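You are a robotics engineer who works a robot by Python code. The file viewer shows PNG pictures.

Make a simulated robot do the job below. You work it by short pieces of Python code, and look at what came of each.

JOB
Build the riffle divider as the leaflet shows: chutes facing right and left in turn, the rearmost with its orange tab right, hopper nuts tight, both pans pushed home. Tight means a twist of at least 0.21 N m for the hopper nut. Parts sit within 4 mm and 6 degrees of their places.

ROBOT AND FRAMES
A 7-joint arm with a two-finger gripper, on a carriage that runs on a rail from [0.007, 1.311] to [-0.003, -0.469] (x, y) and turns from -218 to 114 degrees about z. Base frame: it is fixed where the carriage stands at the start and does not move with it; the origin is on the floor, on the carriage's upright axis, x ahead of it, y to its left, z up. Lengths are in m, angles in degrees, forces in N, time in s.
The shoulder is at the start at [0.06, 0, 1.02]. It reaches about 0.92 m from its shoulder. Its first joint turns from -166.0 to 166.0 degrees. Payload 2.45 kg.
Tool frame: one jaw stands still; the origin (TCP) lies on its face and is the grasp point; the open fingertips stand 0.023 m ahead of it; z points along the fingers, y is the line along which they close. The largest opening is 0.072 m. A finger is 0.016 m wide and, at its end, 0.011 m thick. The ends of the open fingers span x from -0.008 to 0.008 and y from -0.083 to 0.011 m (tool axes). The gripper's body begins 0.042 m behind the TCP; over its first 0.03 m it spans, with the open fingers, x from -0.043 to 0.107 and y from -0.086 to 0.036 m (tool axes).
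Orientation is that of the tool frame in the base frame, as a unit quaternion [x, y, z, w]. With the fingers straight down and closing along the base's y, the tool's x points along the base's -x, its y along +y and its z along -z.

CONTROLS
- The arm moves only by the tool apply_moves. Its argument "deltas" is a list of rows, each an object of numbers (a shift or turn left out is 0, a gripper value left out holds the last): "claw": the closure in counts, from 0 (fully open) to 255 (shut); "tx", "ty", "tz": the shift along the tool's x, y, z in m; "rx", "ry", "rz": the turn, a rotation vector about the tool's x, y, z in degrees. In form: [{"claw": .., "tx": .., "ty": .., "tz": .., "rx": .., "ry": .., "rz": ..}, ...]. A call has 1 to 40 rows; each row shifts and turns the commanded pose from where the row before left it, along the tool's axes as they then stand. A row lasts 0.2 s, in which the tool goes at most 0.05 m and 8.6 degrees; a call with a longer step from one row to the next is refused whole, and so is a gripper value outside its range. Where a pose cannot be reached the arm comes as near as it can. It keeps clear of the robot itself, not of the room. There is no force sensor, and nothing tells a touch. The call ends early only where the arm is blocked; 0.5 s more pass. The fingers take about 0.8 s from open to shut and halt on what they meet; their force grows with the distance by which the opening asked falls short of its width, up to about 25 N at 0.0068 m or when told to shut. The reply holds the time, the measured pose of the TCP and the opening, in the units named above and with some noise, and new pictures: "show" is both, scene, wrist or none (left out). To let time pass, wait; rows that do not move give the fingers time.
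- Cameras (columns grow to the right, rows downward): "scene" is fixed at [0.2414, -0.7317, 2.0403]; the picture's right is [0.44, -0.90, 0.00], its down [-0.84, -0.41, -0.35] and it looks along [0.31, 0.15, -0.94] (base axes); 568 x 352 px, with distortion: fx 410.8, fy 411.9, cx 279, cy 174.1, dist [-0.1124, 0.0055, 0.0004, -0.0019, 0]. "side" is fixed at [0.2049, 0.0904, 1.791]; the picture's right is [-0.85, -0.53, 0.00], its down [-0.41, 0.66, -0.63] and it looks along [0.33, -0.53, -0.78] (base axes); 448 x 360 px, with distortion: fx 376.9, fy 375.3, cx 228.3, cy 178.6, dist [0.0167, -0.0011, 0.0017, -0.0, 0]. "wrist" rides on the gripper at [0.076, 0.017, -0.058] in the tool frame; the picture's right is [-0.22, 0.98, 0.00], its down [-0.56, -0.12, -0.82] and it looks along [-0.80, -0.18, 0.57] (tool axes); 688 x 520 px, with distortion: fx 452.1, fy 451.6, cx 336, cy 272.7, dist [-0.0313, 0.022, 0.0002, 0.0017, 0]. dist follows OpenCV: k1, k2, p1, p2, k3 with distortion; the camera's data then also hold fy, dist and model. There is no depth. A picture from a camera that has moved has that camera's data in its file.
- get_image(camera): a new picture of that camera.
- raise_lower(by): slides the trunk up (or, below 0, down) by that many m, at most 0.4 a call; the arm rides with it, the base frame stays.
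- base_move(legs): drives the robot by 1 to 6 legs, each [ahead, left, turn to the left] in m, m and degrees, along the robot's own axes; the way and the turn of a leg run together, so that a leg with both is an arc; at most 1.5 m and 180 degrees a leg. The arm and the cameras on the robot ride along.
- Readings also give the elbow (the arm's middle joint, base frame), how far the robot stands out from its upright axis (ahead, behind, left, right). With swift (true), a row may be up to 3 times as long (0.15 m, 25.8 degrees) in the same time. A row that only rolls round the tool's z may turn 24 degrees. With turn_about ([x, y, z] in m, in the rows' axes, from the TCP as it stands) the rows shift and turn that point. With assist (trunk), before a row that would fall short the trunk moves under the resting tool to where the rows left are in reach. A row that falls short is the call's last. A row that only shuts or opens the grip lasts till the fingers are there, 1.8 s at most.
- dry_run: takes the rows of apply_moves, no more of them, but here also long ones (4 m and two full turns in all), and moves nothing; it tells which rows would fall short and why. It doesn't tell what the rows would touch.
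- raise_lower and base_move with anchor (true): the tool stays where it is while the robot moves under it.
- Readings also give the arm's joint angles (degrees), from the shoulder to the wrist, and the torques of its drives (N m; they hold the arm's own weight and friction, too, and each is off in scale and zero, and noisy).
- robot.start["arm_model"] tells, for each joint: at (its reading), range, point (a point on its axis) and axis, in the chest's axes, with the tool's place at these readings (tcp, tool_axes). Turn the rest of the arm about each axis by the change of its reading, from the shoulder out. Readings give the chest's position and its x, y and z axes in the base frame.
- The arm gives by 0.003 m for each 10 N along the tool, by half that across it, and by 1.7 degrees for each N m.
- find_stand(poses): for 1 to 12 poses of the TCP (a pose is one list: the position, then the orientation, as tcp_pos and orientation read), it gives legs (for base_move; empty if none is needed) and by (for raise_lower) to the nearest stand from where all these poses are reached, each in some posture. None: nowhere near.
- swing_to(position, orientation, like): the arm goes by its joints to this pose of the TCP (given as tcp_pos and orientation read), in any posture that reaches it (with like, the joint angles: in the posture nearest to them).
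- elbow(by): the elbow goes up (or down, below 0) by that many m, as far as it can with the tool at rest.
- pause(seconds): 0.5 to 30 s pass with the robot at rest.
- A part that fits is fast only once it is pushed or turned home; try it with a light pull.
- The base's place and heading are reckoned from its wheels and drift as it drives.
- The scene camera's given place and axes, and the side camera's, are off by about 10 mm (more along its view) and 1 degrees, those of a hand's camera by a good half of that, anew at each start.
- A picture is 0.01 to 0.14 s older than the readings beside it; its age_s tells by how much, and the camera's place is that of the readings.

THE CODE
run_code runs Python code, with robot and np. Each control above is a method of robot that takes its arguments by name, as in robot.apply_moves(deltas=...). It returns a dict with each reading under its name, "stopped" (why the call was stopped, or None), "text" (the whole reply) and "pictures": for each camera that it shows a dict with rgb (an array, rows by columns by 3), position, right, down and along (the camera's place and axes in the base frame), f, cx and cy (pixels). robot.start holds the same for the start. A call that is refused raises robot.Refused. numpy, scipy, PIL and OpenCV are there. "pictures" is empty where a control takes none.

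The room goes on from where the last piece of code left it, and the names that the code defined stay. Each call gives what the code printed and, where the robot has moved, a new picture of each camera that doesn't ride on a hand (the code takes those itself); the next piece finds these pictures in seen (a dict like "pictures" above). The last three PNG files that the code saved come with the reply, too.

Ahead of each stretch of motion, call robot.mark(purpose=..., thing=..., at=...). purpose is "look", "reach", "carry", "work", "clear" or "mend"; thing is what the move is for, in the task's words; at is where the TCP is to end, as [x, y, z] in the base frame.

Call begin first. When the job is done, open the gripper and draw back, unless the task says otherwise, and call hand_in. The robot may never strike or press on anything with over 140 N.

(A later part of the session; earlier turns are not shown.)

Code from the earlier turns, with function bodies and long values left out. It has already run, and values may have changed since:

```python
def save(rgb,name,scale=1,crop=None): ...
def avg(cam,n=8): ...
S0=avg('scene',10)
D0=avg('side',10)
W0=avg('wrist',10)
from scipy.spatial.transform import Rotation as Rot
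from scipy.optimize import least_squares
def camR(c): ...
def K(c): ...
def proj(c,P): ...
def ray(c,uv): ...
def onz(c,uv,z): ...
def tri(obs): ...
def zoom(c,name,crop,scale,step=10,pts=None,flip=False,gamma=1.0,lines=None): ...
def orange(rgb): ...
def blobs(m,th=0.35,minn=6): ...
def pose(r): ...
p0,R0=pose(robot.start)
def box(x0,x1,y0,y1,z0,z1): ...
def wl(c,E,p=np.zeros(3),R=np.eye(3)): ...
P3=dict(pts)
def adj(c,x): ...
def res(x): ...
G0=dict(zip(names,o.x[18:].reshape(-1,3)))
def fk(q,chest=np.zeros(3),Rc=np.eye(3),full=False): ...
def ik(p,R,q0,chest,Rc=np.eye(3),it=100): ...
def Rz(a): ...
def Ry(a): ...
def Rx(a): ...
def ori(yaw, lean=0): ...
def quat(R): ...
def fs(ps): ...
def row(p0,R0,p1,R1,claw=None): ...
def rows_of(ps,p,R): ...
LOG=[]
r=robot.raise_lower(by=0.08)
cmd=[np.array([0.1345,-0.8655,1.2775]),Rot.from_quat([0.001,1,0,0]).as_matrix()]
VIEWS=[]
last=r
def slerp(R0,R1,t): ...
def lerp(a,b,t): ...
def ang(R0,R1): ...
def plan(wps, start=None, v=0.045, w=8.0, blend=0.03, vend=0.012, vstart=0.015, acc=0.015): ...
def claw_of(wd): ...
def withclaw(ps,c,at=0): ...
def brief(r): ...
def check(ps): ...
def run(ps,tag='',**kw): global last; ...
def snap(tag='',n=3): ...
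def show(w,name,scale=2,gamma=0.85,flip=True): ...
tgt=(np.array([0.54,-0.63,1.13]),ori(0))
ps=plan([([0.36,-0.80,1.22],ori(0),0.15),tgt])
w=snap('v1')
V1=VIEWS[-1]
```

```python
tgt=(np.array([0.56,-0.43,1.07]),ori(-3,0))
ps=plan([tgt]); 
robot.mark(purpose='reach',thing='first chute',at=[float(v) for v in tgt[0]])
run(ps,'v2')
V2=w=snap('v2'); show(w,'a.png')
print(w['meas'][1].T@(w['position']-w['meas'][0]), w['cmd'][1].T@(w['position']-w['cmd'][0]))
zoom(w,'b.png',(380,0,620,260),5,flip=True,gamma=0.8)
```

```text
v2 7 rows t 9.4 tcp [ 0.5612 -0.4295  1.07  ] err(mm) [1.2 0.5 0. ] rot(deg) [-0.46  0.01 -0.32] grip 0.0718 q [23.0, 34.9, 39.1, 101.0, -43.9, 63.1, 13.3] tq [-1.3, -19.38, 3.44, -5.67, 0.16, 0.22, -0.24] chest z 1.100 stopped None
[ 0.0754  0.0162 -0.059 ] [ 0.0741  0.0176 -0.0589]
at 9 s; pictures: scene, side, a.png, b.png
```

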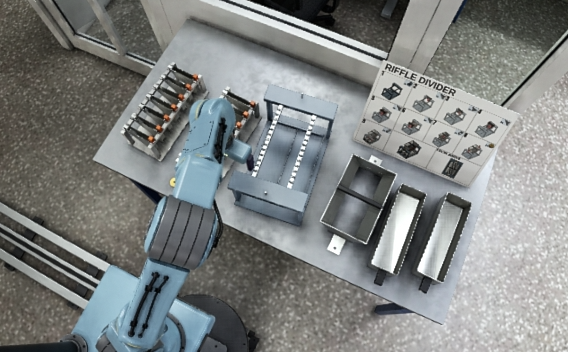

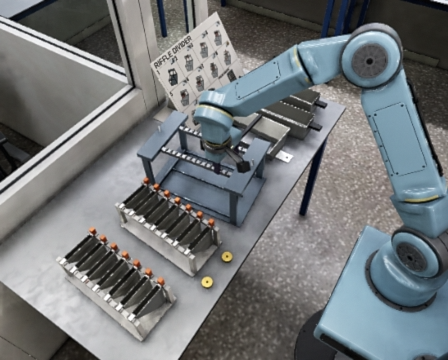

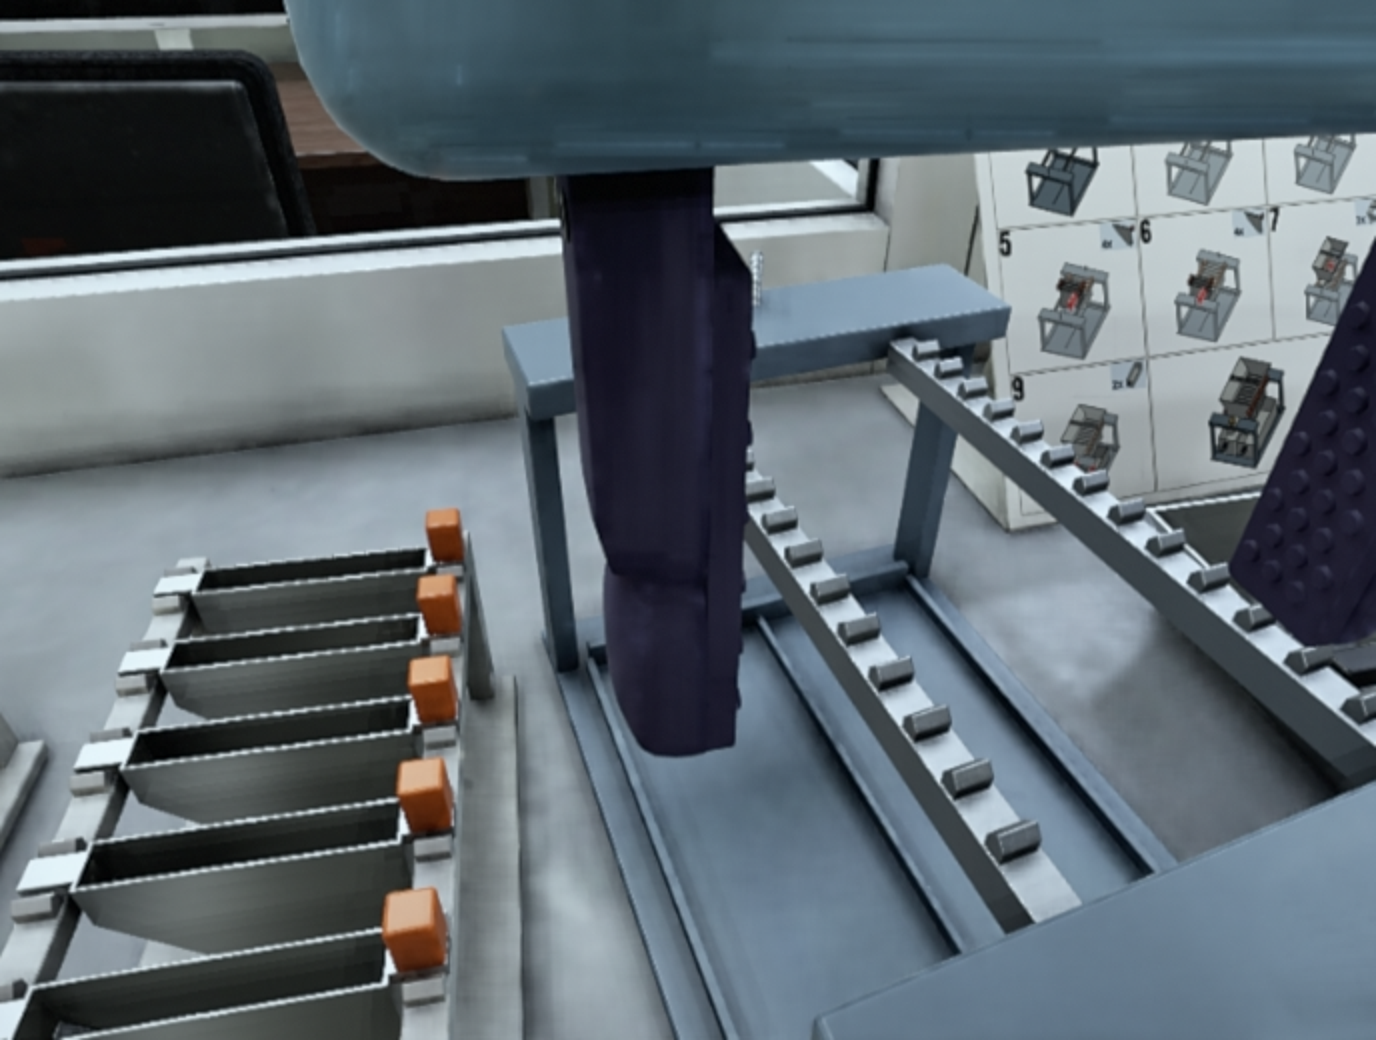

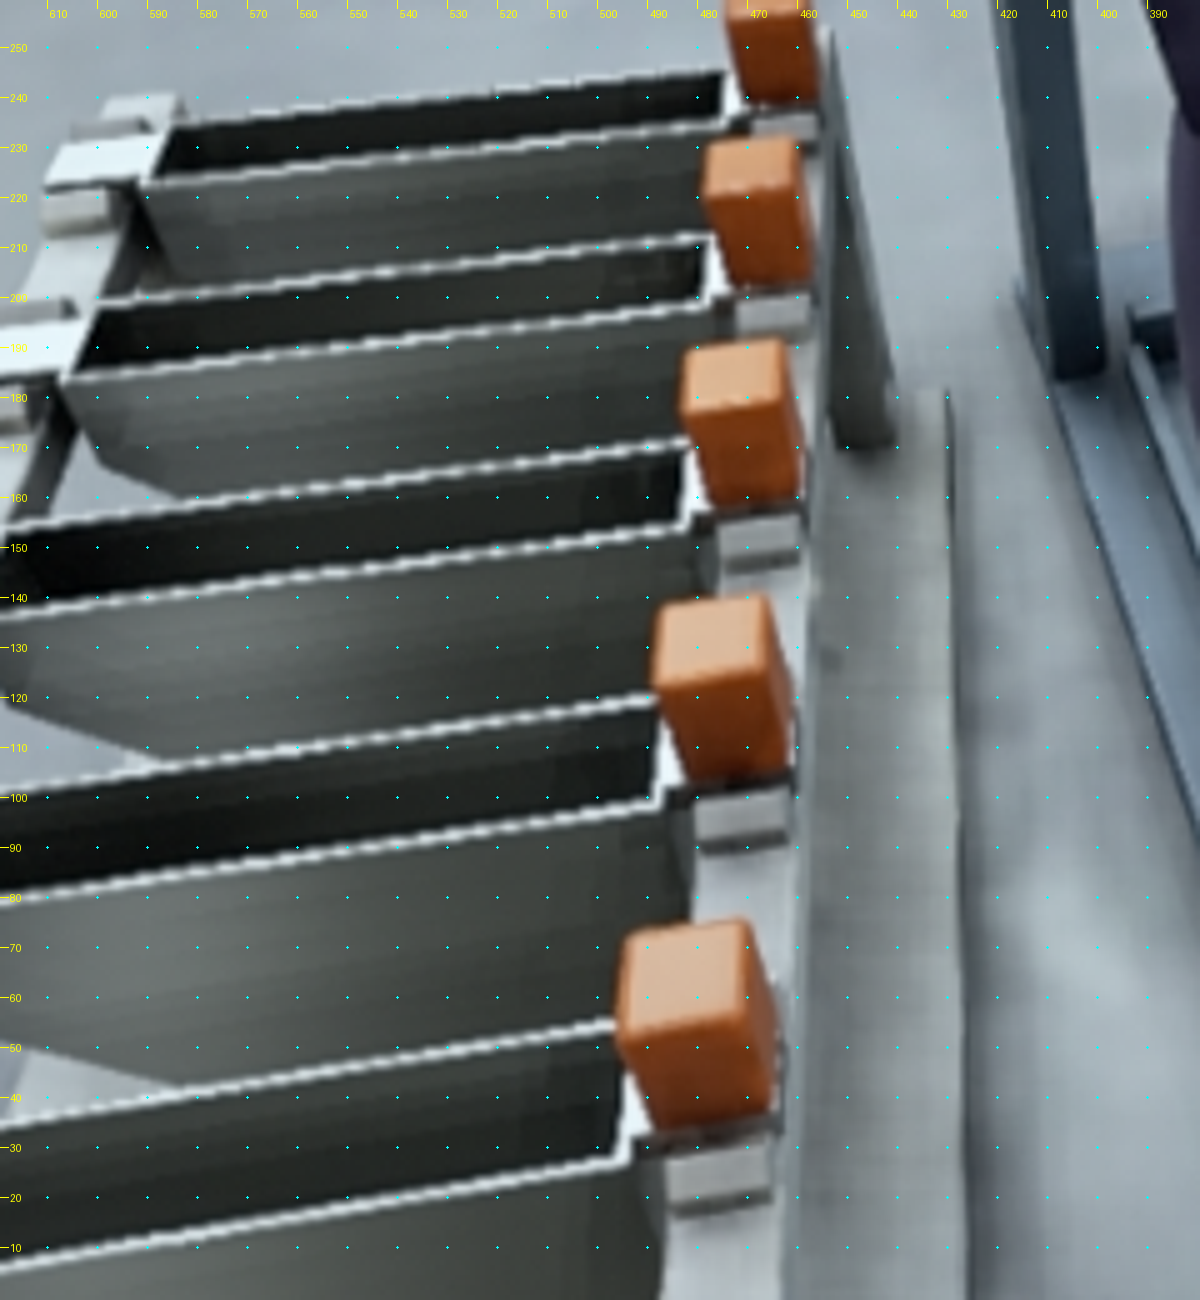

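```python
zoom(V2,'a.png',(0,0,320,260),4.5,flip=True,gamma=0.8)
zoom(V2,'b.png',(60,240,330,410),5,flip=True,gamma=0.8)
zoom(V2,'c.png',(380,150,688,370),4.5,flip=True,gamma=0.8)
```

```text
at 9 s; pictures: a.png, b.png, c.png
```

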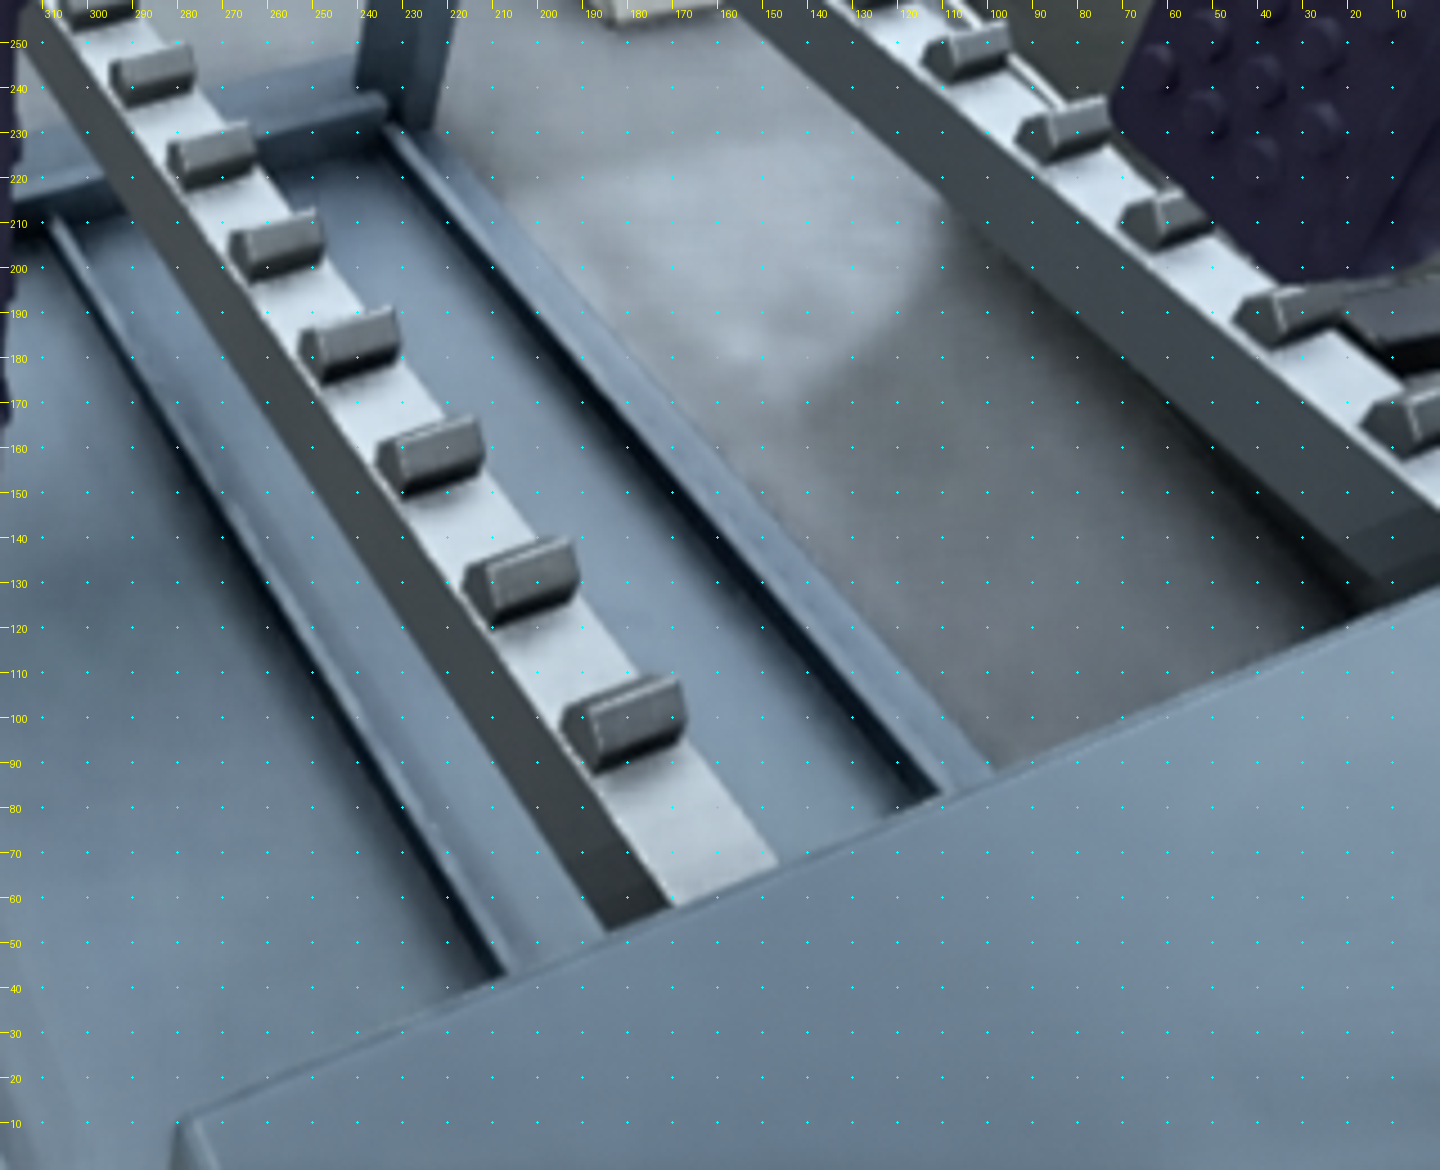

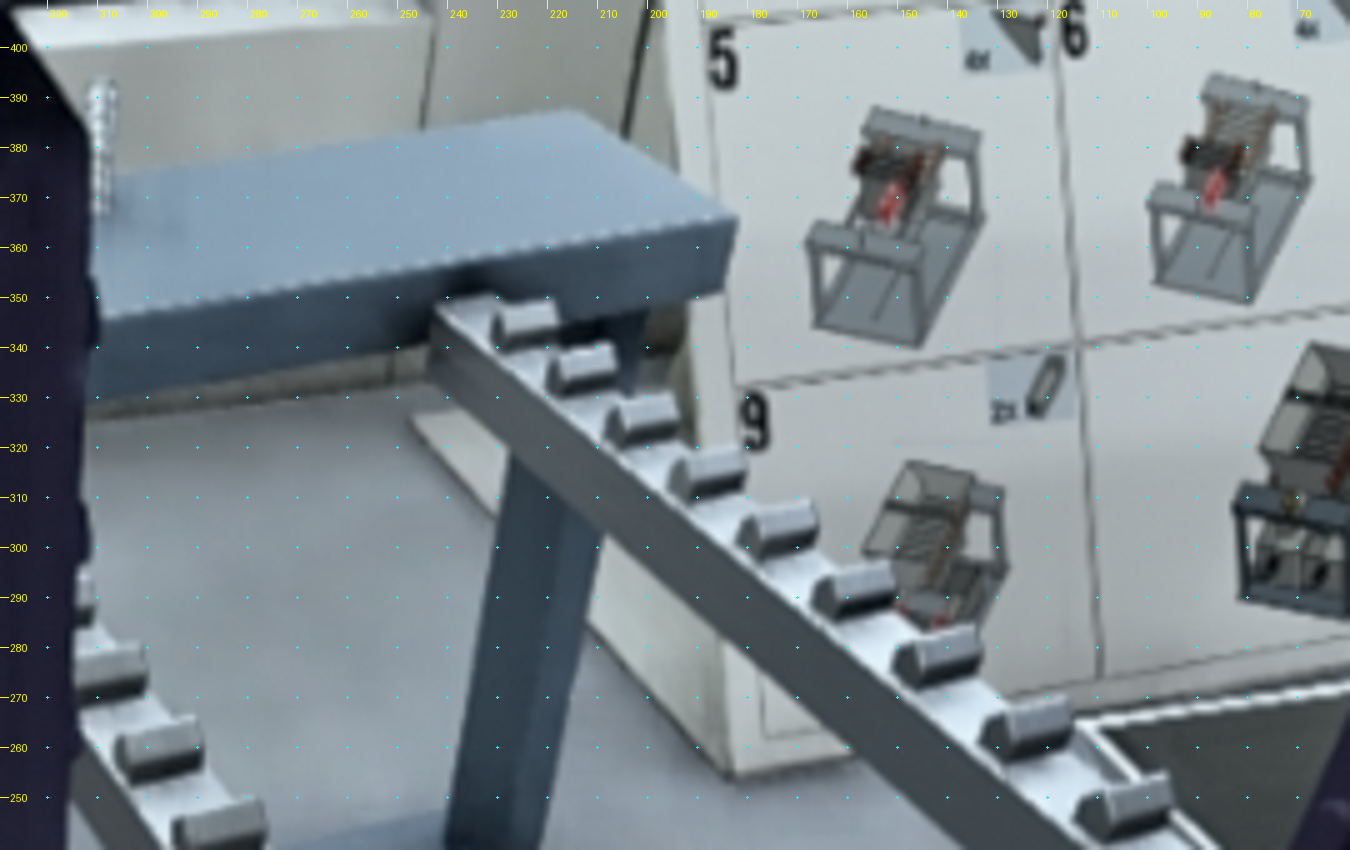

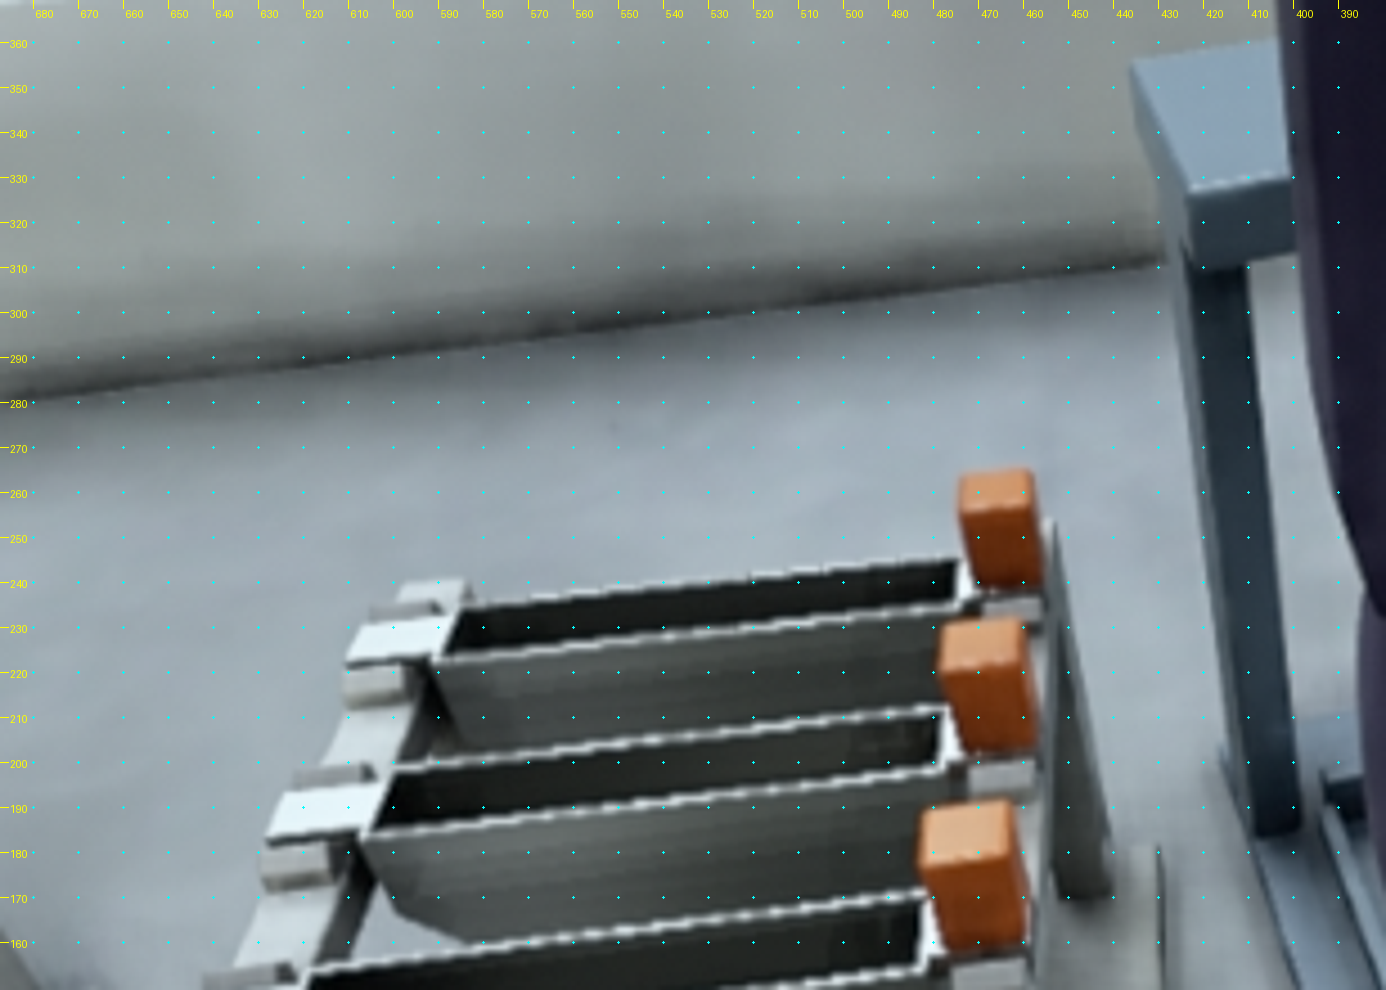

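```python
VS=VIEWS[0]
zoom(VS,'a.png',(480,80,688,360),4.5,flip=True,gamma=0.8)
zoom(V1,'b.png',(380,170,688,330),4.5,flip=True,gamma=0.8)
zoom(VS,'c.png',(220,110,500,310),5,flip=True,gamma=0.8)
```

```text
at 9 s; pictures: a.png, b.png, c.png
```

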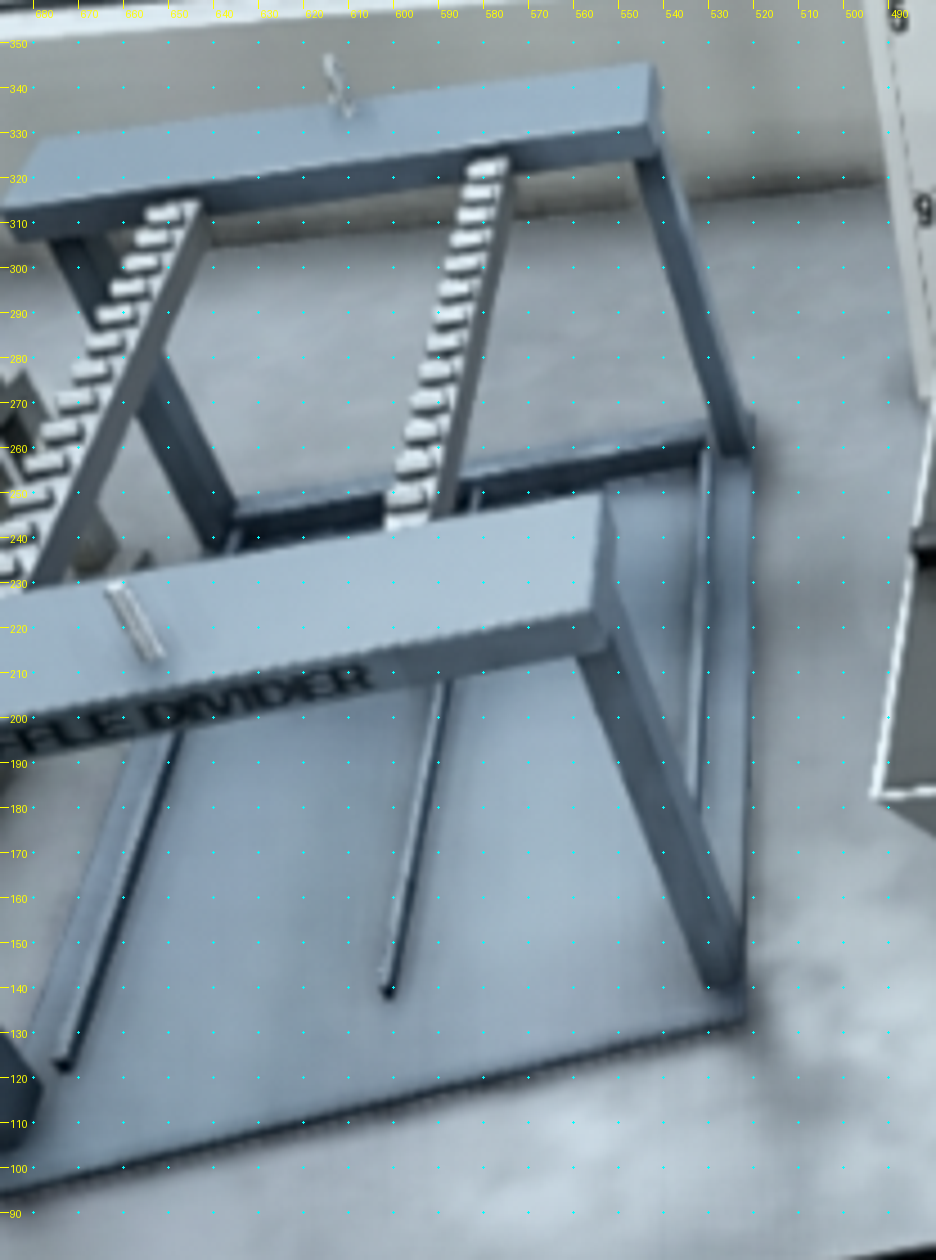

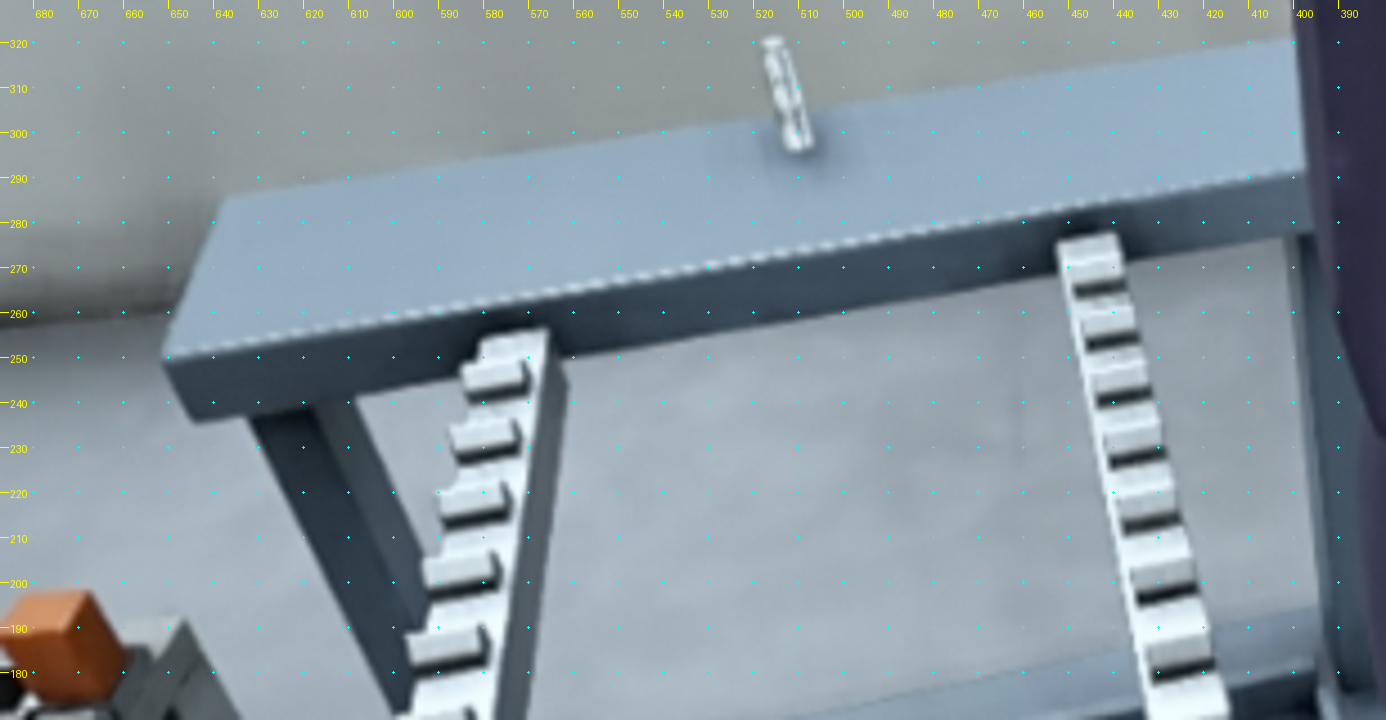

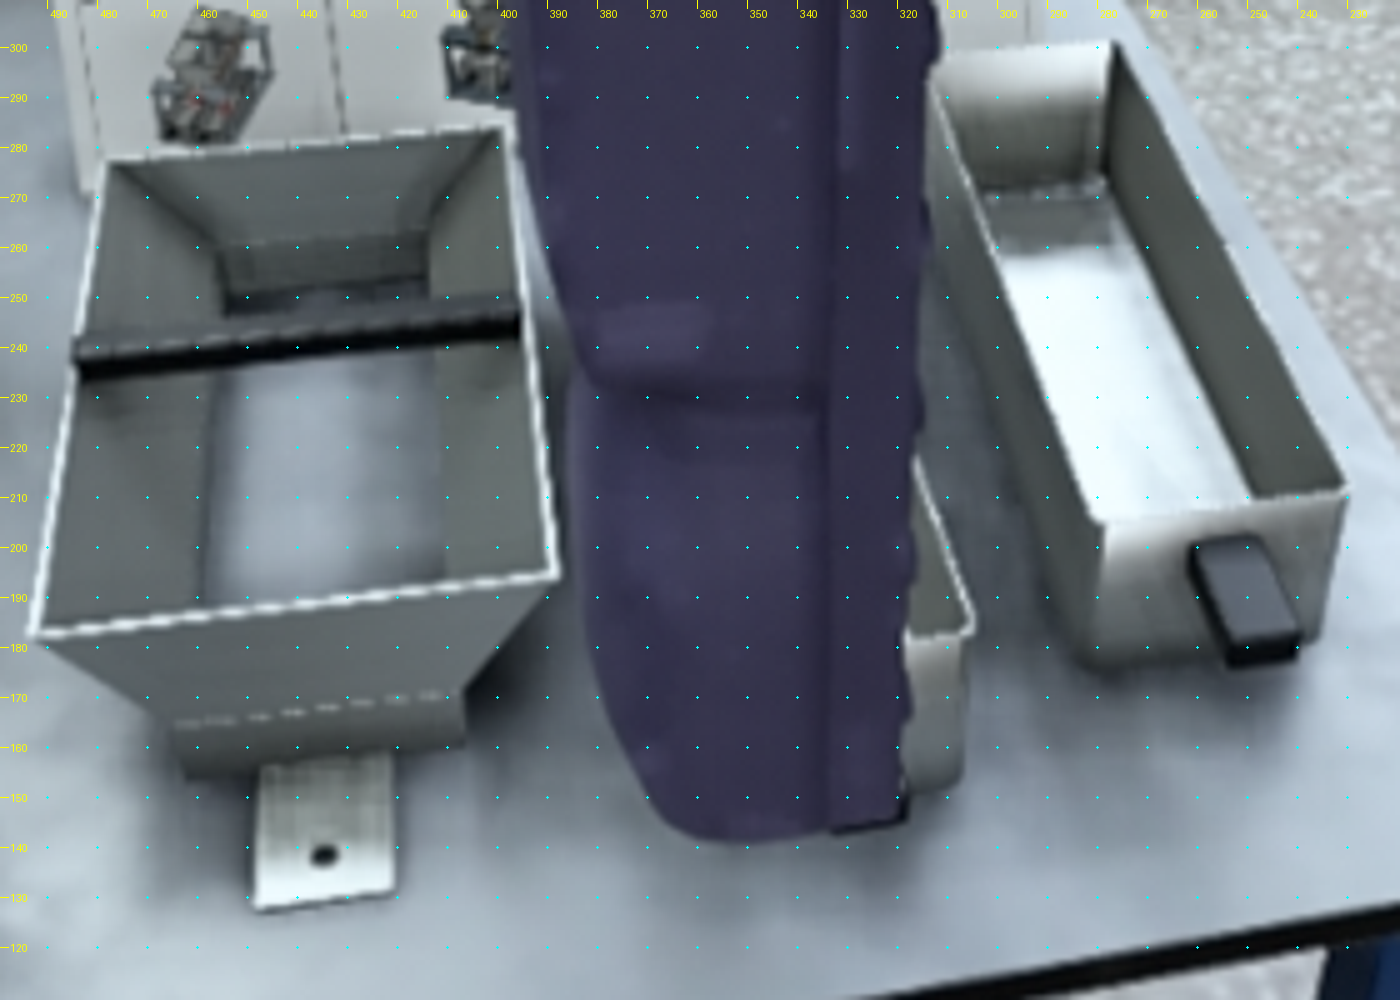

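```python
def dz(crop,scale,flip=True):
    x0,y0,x1,y1=crop
    if flip: return lambda a,b:(x1-0.5-a/scale,y1-0.5-b/scale)
    return lambda a,b:(x0-0.5+a/scale,y0-0.5+b/scale)
MP=np.array([0.0755,0.017,-0.0585])   # nominal mount
MR=R0.T@camR(W0)
for w in VIEWS: print(w['tag'],np.round(Rot.from_matrix(camR(w)@MR.T@w['cmd'][1].T).as_rotvec(degrees=True),2),np.round(Rot.from_matrix(w['meas'][1]@w['cmd'][1].T).as_rotvec(degrees=True),2), np.round((w['position']-camR(w)@MR.T@MP-w['cmd'][0])*1000,1),np.round((w['meas'][0]-w['cmd'][0])*1000,1))
PAR={}  # name:[value,prior mean,prior sigma]
def par(n,v,s=1.0):
    if n not in PAR: PAR[n]=[float(v),float(v),float(s)]
for n,v in dict(fx=.681,fy=-.548,fyaw=.096,ztop=.965,xi=.122,xo=.171,hw=.108,cbt=.014,zr=.959,yri=.046,yro=.057,pitch=.0174,th=.005,tt=.002,yti=.048,xs=.159,zs=.99,zb=.792).items(): par(n,v)
for n,v in dict(Bx=.665,By=-.379,Byaw=-.09,Ax=.679,Ay=-.1665,Ayaw=-.075,rp=.042,zt=.912,tx=.006,ty=.006,tabh=.02,cl=.1,cl0=.008,cl1=.09,lw=.006,cw=.0075).items(): par(n,v)
for i in range(3): par('hp%d'%i,0,.004); par('hr%d'%i,0,.007)
CAMS={}
def addcam(n,c,wrist=True,sp=.0006,sr=.002):
    CAMS[n]=(c,wrist)
    for i in range(3): par('%s_p%d'%(n,i),0,sp); par('%s_r%d'%(n,i),0,sr)
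addcam('S',S0,False,.009,.015); addcam('D',D0,False,.009,.015); addcam('W0',W0,True,.004,.004)
for w in VIEWS: addcam(w['tag'],w)
def vec(g,n): return np.array([g[n+'0'],g[n+'1'],g[n+'2']])
def toolpose(c):
    R=camR(c)@MR.T; return c['position']-R@MP,R
def mount(g): return MP+vec(g,'hp'), Rot.from_rotvec(vec(g,'hr')).as_matrix()@MR
def camat(p,R,g=None,base=None):
    g=g or G; mp,mr=mount(g); q=dict(base or W0); q['position']=p+R@mp; q['right'],q['down'],q['along']=(R@mr).T; return q
def toolof(n,g):
    c,_=CAMS[n]; p,R=toolpose(c); return p+vec(g,n+'_p'),Rot.from_rotvec(vec(g,n+'_r')).as_matrix()@R
def getcam(n,g):
    if n=='T': return camat(np.zeros(3),np.eye(3),g)
    c,wr=CAMS[n]
    if wr: return camat(*toolof(n,g),g,c)
    return adj(c,np.r_[vec(g,n+'_p'),vec(g,n+'_r')])
def F(g,x,y,z):
    c,s=np.cos(g['fyaw']),np.sin(g['fyaw']); return np.array([g['fx']+c*x-s*y,g['fy']+s*x+c*y,z])
def RK(g,k,i,x,y,z):
    c,s=np.cos(g[k+'yaw']),np.sin(g[k+'yaw']); x=x+(i-3)*g['rp']+g.get('%s%d_x'%(k,i),0); y=y+g.get('%s%d_y'%(k,i),0)
    return np.array([g[k+'x']+c*x-s*y,g[k+'y']+s*x+c*y,g['zt']+z])
for k in 'AB':
    for i in range(7): par('%s%d_x'%(k,i),0,.0004); par('%s%d_y'%(k,i),0,.0005)
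OBS=[]
def ob(cam,fn,uv,s=0.6): OBS.append((cam,fn,np.array(uv,float),s))
def cb(sx,io,sy,top=True): return lambda g:F(g,sx*g['xi' if io=='i' else 'xo'],sy*g['hw'],g['ztop']-(0 if top else g['cbt']))
def apex(j,sy,io): return lambda g:F(g,(6-j)*g['pitch'],sy*g['yti' if io=='i' else 'yro'],g['zr']+g['th'])
def tfb(j,sy,io): return lambda g:F(g,(6-j)*g['pitch']-g['tt'],sy*g['yti' if io=='i' else 'yro'],g['zr'])
def stud(sx,top=True): return lambda g:F(g,sx*g['xs'],0,g['zs'] if top else g['ztop'])
def railend(sy,io): return lambda g:F(g,g['xi'],sy*g['yri' if io=='i' else 'yro'],g['zr'])
def tabc(k,i,sx,sy,top=True): return lambda g:RK(g,k,i,sx*g['tx'],sy*g['ty'],0 if top else -g['tabh'])
z=dz((0,0,320,260),4.5)
for j,a,b,c in [(12,(588,707),(679,677),(596,773)),(11,(486,566),(569,539),(494,628)),(10,(398,440),(476,416),(404,497)),(9,(318,327),(391,307),(324,384)),(8,(246,227),(315,208),(253,281)),(7,(183,138),(248,121),(189,189)),(6,(125,59),(190,43),(131,107))]:
    ob('v2',apex(j,1,'o'),z(*a)); ob('v2',apex(j,1,'i'),z(*b)); ob('v2',tfb(j,1,'o'),z(*c))
for j,a,c in [(12,(1404,395),(1404,458)),(11,(1279,288),(1278,344)),(10,(1161,195),(1160,249)),(9,(1054,108),(1054,153)),(8,(955,35),(955,78))]:
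    ob('v2',apex(j,-1,'i'),z(*a)); ob('v2',tfb(j,-1,'i'),z(*c))
ob('v2',cb(-1,'i',1),z(187,1117),1)
z=dz((60,240,330,410),5)
ob('v2',cb(1,'i',-1),z(738,216)); ob('v2',cb(1,'o',-1),z(573,110)); ob('v2',cb(1,'i',-1,False),z(723,293)); ob('v2',stud(1),z(102,80)); ob('v2',railend(-1,'i'),z(436,303)); ob('v2',railend(-1,'o'),z(493,292))
for j,c in enumerate([(510,347),(567,395),(627,447),(692,502),(762,559),(838,620),(920,686),(1011,759)]): ob('v2',tfb(j,-1,'i'),z(*c))
z=dz((380,150,688,370),4.5)
ob('v2',cb(1,'o',1),z(1131,63)); ob('v2',cb(1,'i',1),z(1190,192)); ob('v2',cb(1,'i',1,False),z(1194,268))
def tab6(cam,z,k,i,L):
    for (sx,sy,t),a in zip([(1,1,1),(1,-1,1),(-1,-1,1),(-1,1,1),(-1,1,0),(-1,-1,0)],L):
        if a: ob(cam,tabc(k,i,sx,sy,t),z(*a))
tab6('v2',z,'B',6,[(960,474),(1032,467),(1031,507),(958,513),(978,592),(1043,587)])
for i,L in [(6,[(346,660),(361,625),(434,658),(460,605),(979,603)]),(5,[(266,840),(284,793),(360,836),(388,768),(966,759)])]:
    for a,(nx,sx,ny) in zip(L,[('lw',-1,'cl'),('lw',1,'cl'),('cw',-1,'cl1'),('cw',1,'cl1'),('cw',-1,'cl0')]):
        ob('v2',lambda g,i=i,nx=nx,sx=sx,ny=ny:RK(g,'B',i,sx*g[nx],g[ny],-g['tabh']),z(*a),1)
z=dz((380,0,620,260),5)
tab6('v2',z,'B',2,[(623,928),(749,916),(748,1012),(615,1026),(655,1135),(772,1123)])
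tab6('v2',z,'B',3,[(656,601),(767,592),(765,670),(651,680),(688,785),(788,777)])
tab6('v2',z,'B',4,[(684,345),(785,336),(783,398),(679,407),(710,510),(802,502)])
tab6('v2',z,'B',5,[(707,142),(800,134),(798,186),(702,194),(728,293),(810,285)])
z=dz((540,0,688,280),5)
for j,a,b,c in [(11,(276,1330),(402,1294),(408,1364)),(10,(309,1163),(428,1131),(434,1196)),(9,(338,1017),(450,987),(456,1044)),(8,(369,880),(472,858),(477,913)),(7,(392,760),(491,741),(495,792)),(6,(414,650),(507,632),(511,680)),(5,(436,550),(522,535),(526,581)),(4,(452,455),(535,443),(540,486)),(3,(469,372),(548,361),(553,400))]:
    ob('v1',apex(j,1,'o'),z(*a)); ob('v1',apex(j,1,'i'),z(*b)); ob('v1',tfb(j,1,'i'),z(*c))
tab6('v1',z,'B',6,[(30,409),(101,404),(72,450),None,None,None])
z=dz((360,0,530,330),4)
for j,(a,b) in zip(range(12,-1,-1),[((509,1184),(582,1163)),((484,1062),(552,1042)),((462,951),(527,935)),((442,853),(504,838)),((423,764),(483,750)),((407,684),(464,671)),((392,608),(447,596)),((378,539),(432,528)),((365,475),(417,464)),((354,417),(403,407)),((342,363),(391,353)),((332,312),(381,303)),((322,266),(369,258))]):
    ob('v1',tfb(j,-1,'i'),z(*a)); ob('v1',tfb(j,-1,'o'),z(*b))
for j,a,b in [(12,(499,1129),(575,1109)),(11,(475,1012),(547,994)),(10,(453,904),(523,888))]:
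    ob('v1',apex(j,-1,'i'),z(*a)); ob('v1',apex(j,-1,'o'),z(*b))
z=dz((380,170,688,330),4.5)
for fn,a in [(cb(1,'o',1),(225,197)),(cb(1,'i',1),(162,358)),(cb(1,'i',1,False),(195,423)),(stud(1),(772,40)),(stud(1,False),(800,146)),(railend(1,'o'),(481,338)),(railend(1,'i'),(547,328)),(railend(-1,'i'),(1057,243)),(railend(-1,'o'),(1116,234))]: ob('v1',fn,z(*a))
ob('v1',cb(-1,'i',-1),dz((0,0,688,520),2)(818,949),1)
z=dz((480,80,688,360),4.5)
for fn,a in [(cb(1,'o',-1),(652,63)),(cb(1,'i',-1),(647,122)),(cb(-1,'i',-1),(602,493)),(cb(-1,'o',-1),(593,607)),(stud(-1),(117,588)),(stud(-1,False),(155,655)),(stud(1),(329,58))]: ob('start2',fn,z(*a))
cn={id(S0):'S',id(D0):'D',id(W0):'W0'}
fm={'fFL':cb(-1,'o',1),'fFR':cb(-1,'o',-1),'fFRin':cb(-1,'i',-1),'fFLin':cb(-1,'i',1),'fBL':cb(1,'o',1),'fBLin':cb(1,'i',1),'fBR':cb(1,'o',-1),'fBRin':cb(1,'i',-1),'studF':stud(-1),'studB':stud(1)}
for k in 'AB':
    for i in range(7): fm['%s%d'%(k,i)]=lambda g,k=k,i=i:RK(g,k,i,0,0,-g['tabh']/2+.001)
def free(n,P):
    for i in range(3): par('%s%d'%(n+'_',i),P[i],0.05)
    return lambda g:vec(g,n+'_')
for k,o_ in P3.items():
    fn=fm[k] if k in fm else free(k,G0[k])
    fm[k]=fn
    for c,uv in o_: ob(cn[id(c)],fn,uv,0.7)
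z=dz((220,110,500,310),5)
for k,a in [('hopF',(324,855)),('hopFL',(33,634)),('hopFR',(558,573)),('hopBL',(105,162)),('hopBR',(510,126))]: ob('start2',fm[k],z(*a))
z=dz((0,0,688,520),2)
for k,a in [('hopBL',(800,638)),('hopBR',(1060,606))]: ob('v1',fm[k],z(*a),1)
ob('start2',fm['baseFR'],dz((480,80,688,360),4.5)(745,1016),1)
def solve(names=None,obs=None,verbose=True):
    global G
    names=names or list(PAR); obs=obs if obs is not None else OBS
    g={k:v[0] for k,v in PAR.items()}
    by={}
    for o_ in obs: by.setdefault(o_[0],[]).append(o_)
    mu=np.array([PAR[n][1] for n in names]); sg=np.array([PAR[n][2] for n in names])
    def res(x,split=False):
        g.update(zip(names,x)); r={}
        for c,L in by.items():
            cam=getcam(c,g); P=np.array([o_[1](g) for o_ in L])
            r[c]=((proj(cam,P)-np.array([o_[2] for o_ in L]))/np.array([o_[3] for o_ in L])[:,None]).ravel()
        if split: return r
        rr=np.concatenate(list(r.values())); rr=np.sign(rr)*np.sqrt(2*2.25*(np.sqrt(1+rr**2/2.25)-1))
        return np.r_[rr,(x-mu)/sg]
    o=least_squares(res,[PAR[n][0] for n in names],x_scale=0.001,max_nfev=25)
    for n,v in zip(names,o.x): PAR[n][0]=v
    G={k:v[0] for k,v in PAR.items()}
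    sd=np.sqrt(np.diag(np.linalg.pinv(o.jac.T@o.jac)))
    if verbose: print({c:round(float(np.sqrt(np.mean(v**2))),2) for c,v in res(o.x,True).items()})
    return dict(zip(names,sd))
import time
t=time.time(); sd=solve(); print(time.time()-t)
def pr(sd,f=lambda n:'_' not in n): print('; '.join('%s %.4f(%.1f)'%(n,G[n],sd[n]*1000) for n in sd if f(n)))
pr(sd); pr(sd,lambda n:n[:2] in('v1','v2','st','W0'))
print(proj(getcam('T',G),[[.008,0,.023],[.008,-.072,.023],[-.008,-.072,.023]]))
```

```text
start2 [-0.05  0.2   0.02] [0. 0. 0.] [-0.9  0.4 -0.7] [-0.4  0.1  0.1]
v1 [-0.1   0.26 -0.21] [ 0.    0.   -0.11] [2.1 2.3 0.2] [ 1.7  1.1 -0.1]
v2 [-0.32  0.19 -0.08] [-0.46  0.01 -0.32] [1.2 0.1 0.3] [1.2 0.5 0. ]
{'v2': 0.92, 'v1': 0.98, 'start2': 0.4, 'S': 0.45, 'D': 0.43, 'W0': 0.47}
8.581692218780518
fx 0.6851(3.5); fy -0.5437(3.4); fyaw 0.1005(2.1); ztop 0.9622(3.5); xi 0.1207(0.4); xo 0.1738(0.6); hw 0.1090(0.3); cbt 0.0149(0.4); zr 0.9561(3.5); yri 0.0470(0.3); yro 0.0578(0.2); pitch 0.0169(0.1); th 0.0060(0.2); tt 0.0031(0.1); yti 0.0481(0.1); xs 0.1604(0.6); zs 0.9868(3.5); zb 0.7920(1000.0); Bx 0.6685(3.5); By -0.3726(3.4); Byaw -0.0828(3.5); Ax 0.6804(3.7); Ay -0.1594(3.6); Ayaw -0.0666(5.1); rp 0.0420(0.2); zt 0.9081(3.6); tx 0.0056(0.1); ty 0.0062(0.1); tabh 0.0198(0.3); cl 0.1137(0.6); cl0 0.0054(0.6); cl1 0.0985(0.5); lw 0.0049(0.5); cw 0.0073(0.5); hp0 -0.0006(3.4); hr0 0.0007(1.5); hp1 0.0009(3.4); hr1 0.0094(1.6); hp2 0.0015(3.4); hr2 -0.0125(2.1)
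W0_p0 0.0008(1.5); W0_r0 0.0002(2.0); W0_p1 0.0018(1.6); W0_r1 0.0031(2.5); W0_p2 0.0006(1.4); W0_r2 0.0001(2.1); start2_p0 0.0003(0.6); start2_r0 -0.0002(1.7); start2_p1 0.0001(0.6); start2_r1 -0.0007(1.4); start2_p2 0.0000(0.6); start2_r2 -0.0004(1.5); v1_p0 -0.0007(0.5); v1_r0 -0.0009(1.4); v1_p1 -0.0003(0.5); v1_r1 0.0001(1.4); v1_p2 0.0003(0.5); v1_r2 0.0006(1.3); v2_p0 0.0005(0.5); v2_r0 0.0010(1.5); v2_p1 0.0002(0.5); v2_r1 0.0006(1.4); v2_p2 -0.0004(0.5); v2_r2 0.0008(1.4)
[[320.6478 162.4548]
 [ 48.7521 208.2127]
 [ 88.4099 246.3119]]
at 9 s; pictures: none, as the robot has not moved
```

```python
stack=np.stack([W0['rgb'],VS['rgb'],V1['rgb'],V2['rgb']]); mx=dict(W0,rgb=stack.mean(0))
zoom(mx,'a.png',(0,170,130,430),5,gamma=0.5)
zoom(mx,'b.png',(280,120,430,450),4,gamma=0.5)
```

```text
at 9 s; pictures: a.png, b.png
```

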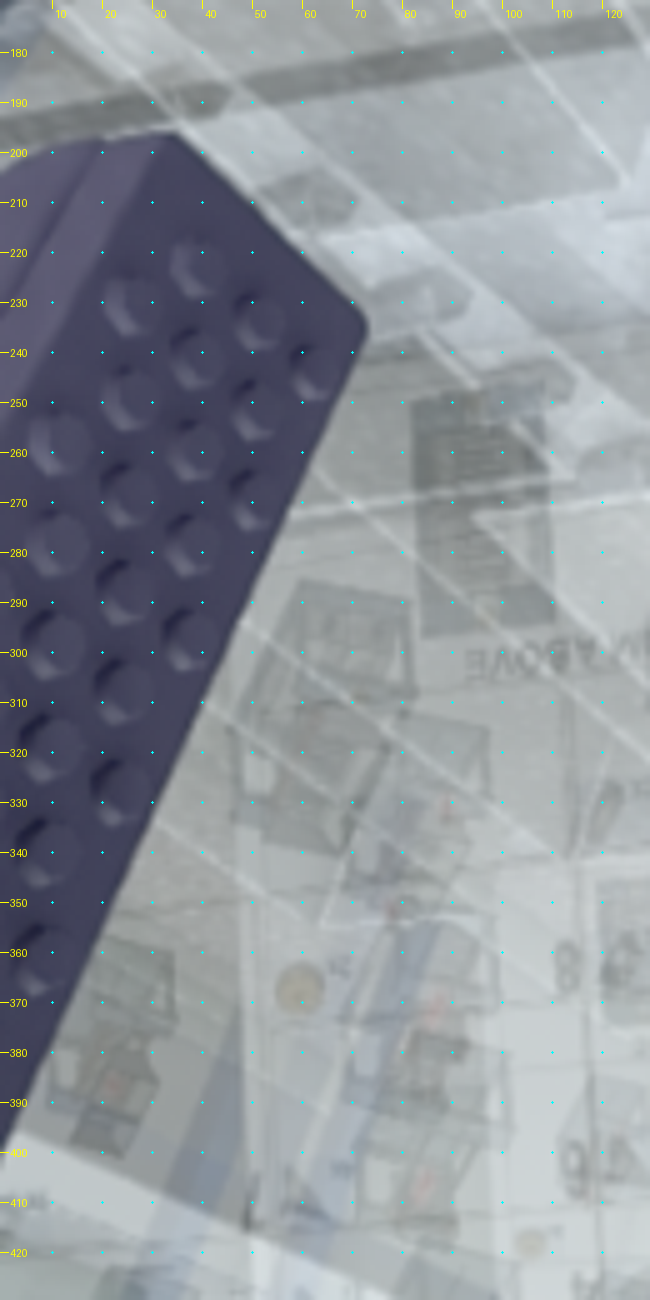

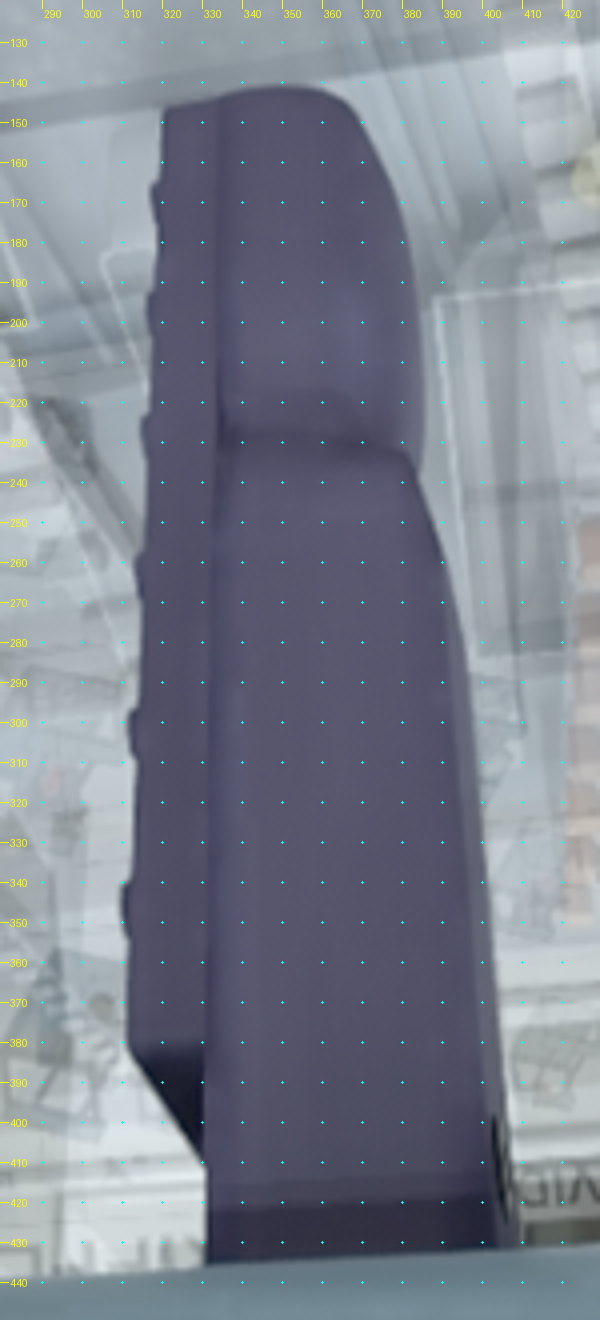

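```python
par('fw',.008,.0004); par('frec',.0003,.0003); par('fz1',-.023,.02); par('fz2',-.02,.03); par('fz3',0,.03)
ob('T',lambda g:np.array([g['fw'],g['frec'],.023]),(320,146),1)
ob('T',lambda g:np.array([g['fw'],g['frec'],g['fz1']]),(311.2,381),1)
ob('T',lambda g:np.array([g['fw'],-.0718-g['frec'],.023]),(32,195),2)
ob('T',lambda g:np.array([-g['fw'],-.0718-g['frec'],.023]),(74,234),2)
ob('T',lambda g:np.array([-g['fw'],-.0718-g['frec'],g['fz2']]),(0,400.5),1)
ob('T',lambda g:np.array([g['fw'],-.0718-g['frec'],g['fz3']]),(5,248),2)
sd=solve(); pr(sd)
c=getcam('T',G)
for o_ in OBS[-6:]: print(proj(c,o_[1](G))[0]-o_[2])
print(mount(G)[0])
```

```text
{'v2': 0.92, 'v1': 0.97, 'start2': 0.4, 'S': 0.46, 'D': 0.43, 'W0': 0.47, 'T': 0.28}
fx 0.6909(1.0); fy -0.5443(0.8); fyaw 0.1012(2.1); ztop 0.9612(1.1); xi 0.1206(0.4); xo 0.1738(0.6); hw 0.1090(0.3); cbt 0.0149(0.4); zr 0.9552(1.1); yri 0.0470(0.3); yro 0.0578(0.2); pitch 0.0169(0.0); th 0.0060(0.2); tt 0.0031(0.1); yti 0.0481(0.1); xs 0.1605(0.6); zs 0.9858(1.1); zb 0.7920(1000.0); Bx 0.6742(1.2); By -0.3733(0.9); Byaw -0.0820(3.4); Ax 0.6860(1.6); Ay -0.1601(1.4); Ayaw -0.0657(5.0); rp 0.0420(0.2); zt 0.9071(1.2); tx 0.0056(0.1); ty 0.0062(0.1); tabh 0.0198(0.3); cl 0.1137(0.6); cl0 0.0054(0.6); cl1 0.0985(0.5); lw 0.0049(0.5); cw 0.0073(0.5); hp0 -0.0064(0.6); hr0 0.0012(1.4); hp1 0.0002(0.5); hr1 0.0093(1.6); hp2 0.0026(0.8); hr2 -0.0133(2.0); fw 0.0076(0.2); frec 0.0005(0.3); fz1 -0.0304(0.6); fz2 -0.0233(0.6); fz3 0.0067(0.6)
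[-0.3351 -0.2998]
[ 0.0485 -0.0012]
[0.7766 0.7098]
[-0.4863  0.5845]
[0.3673 0.1578]
[-0.6947 -0.3649]
[ 0.0691  0.0172 -0.0559]
at 9 s; pictures: none, as the robot has not moved
```

```python
Sg=getcam('S',G); Dg=getcam('D',G)
Sn=dict(Sg,rgb=avg('scene',4)['rgb']); Dn=dict(Dg,rgb=avg('side',4)['rgb'])
p,R=toolof('v2',G)
E=np.concatenate([box(-.02,.02,-.086,.036,-.072,-.042),box(.04,.107,-.005,.036,-.072,-.042)])
zoom(Dn,'a.png',(180,90,280,200),9,step=0,lines=wl(Dg,E,p,R))
zoom(Sn,'b.png',(170,90,290,210),8,step=0,lines=wl(Sg,E,p,R))
def onplane(c,uv,P0,n):
    d=ray(c,uv); t=((P0-c['position'])@n)/(d@n); return c['position']+d*t[:,None]
c=getcam('W0',G); z=dz((400,130,688,370),5)
for k,L in [('B',[(1218,868),(1300,863),(912,688),(903,638),(1268,612)]),('A',[(405,948),(482,945),(15,768),(398,690)])]:
    P0=RK(G,k,0,-G['cw'],0,0); Rk=Rz(np.degrees(G[k+'yaw']))
    print(k,(onplane(c,[z(*a) for a in L],P0,Rk[:,0])-RK(G,k,0,0,0,0))@Rk)
for k in ['nutL','nutR','baseFR','baseFL','hopF','hopFL','hopFR','hopBL','hopBR','barR']: print(k,vec(G,k+'_'))
```

```text
B [[-0.0073  0.0307 -0.1097]
 [-0.0073  0.0081 -0.1104]
 [-0.0073  0.0989 -0.0364]
 [-0.0073  0.0977 -0.0198]
 [-0.0073  0.0061 -0.02  ]]
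A [[-0.0073  0.0345 -0.1083]
 [-0.0073  0.0153 -0.1099]
 [-0.0073  0.1015 -0.0345]
 [-0.0073  0.0073 -0.02  ]]
nutL [ 0.4901 -0.2467  0.7942]
nutR [ 0.4847 -0.3425  0.7945]
baseFR [ 0.5311 -0.6706  0.7832]
baseFL [ 0.5084 -0.4524  0.7868]
hopF [ 0.513  -0.796   0.7831]
hopFL [ 0.5543 -0.7229  0.8493]
hopFR [ 0.5488 -0.8734  0.8489]
hopBL [ 0.7947 -0.7334  0.8496]
hopBR [ 0.7916 -0.8834  0.8469]
barR [ 0.6713 -0.8766  0.8564]
at 9 s; pictures: a.png, b.png
```

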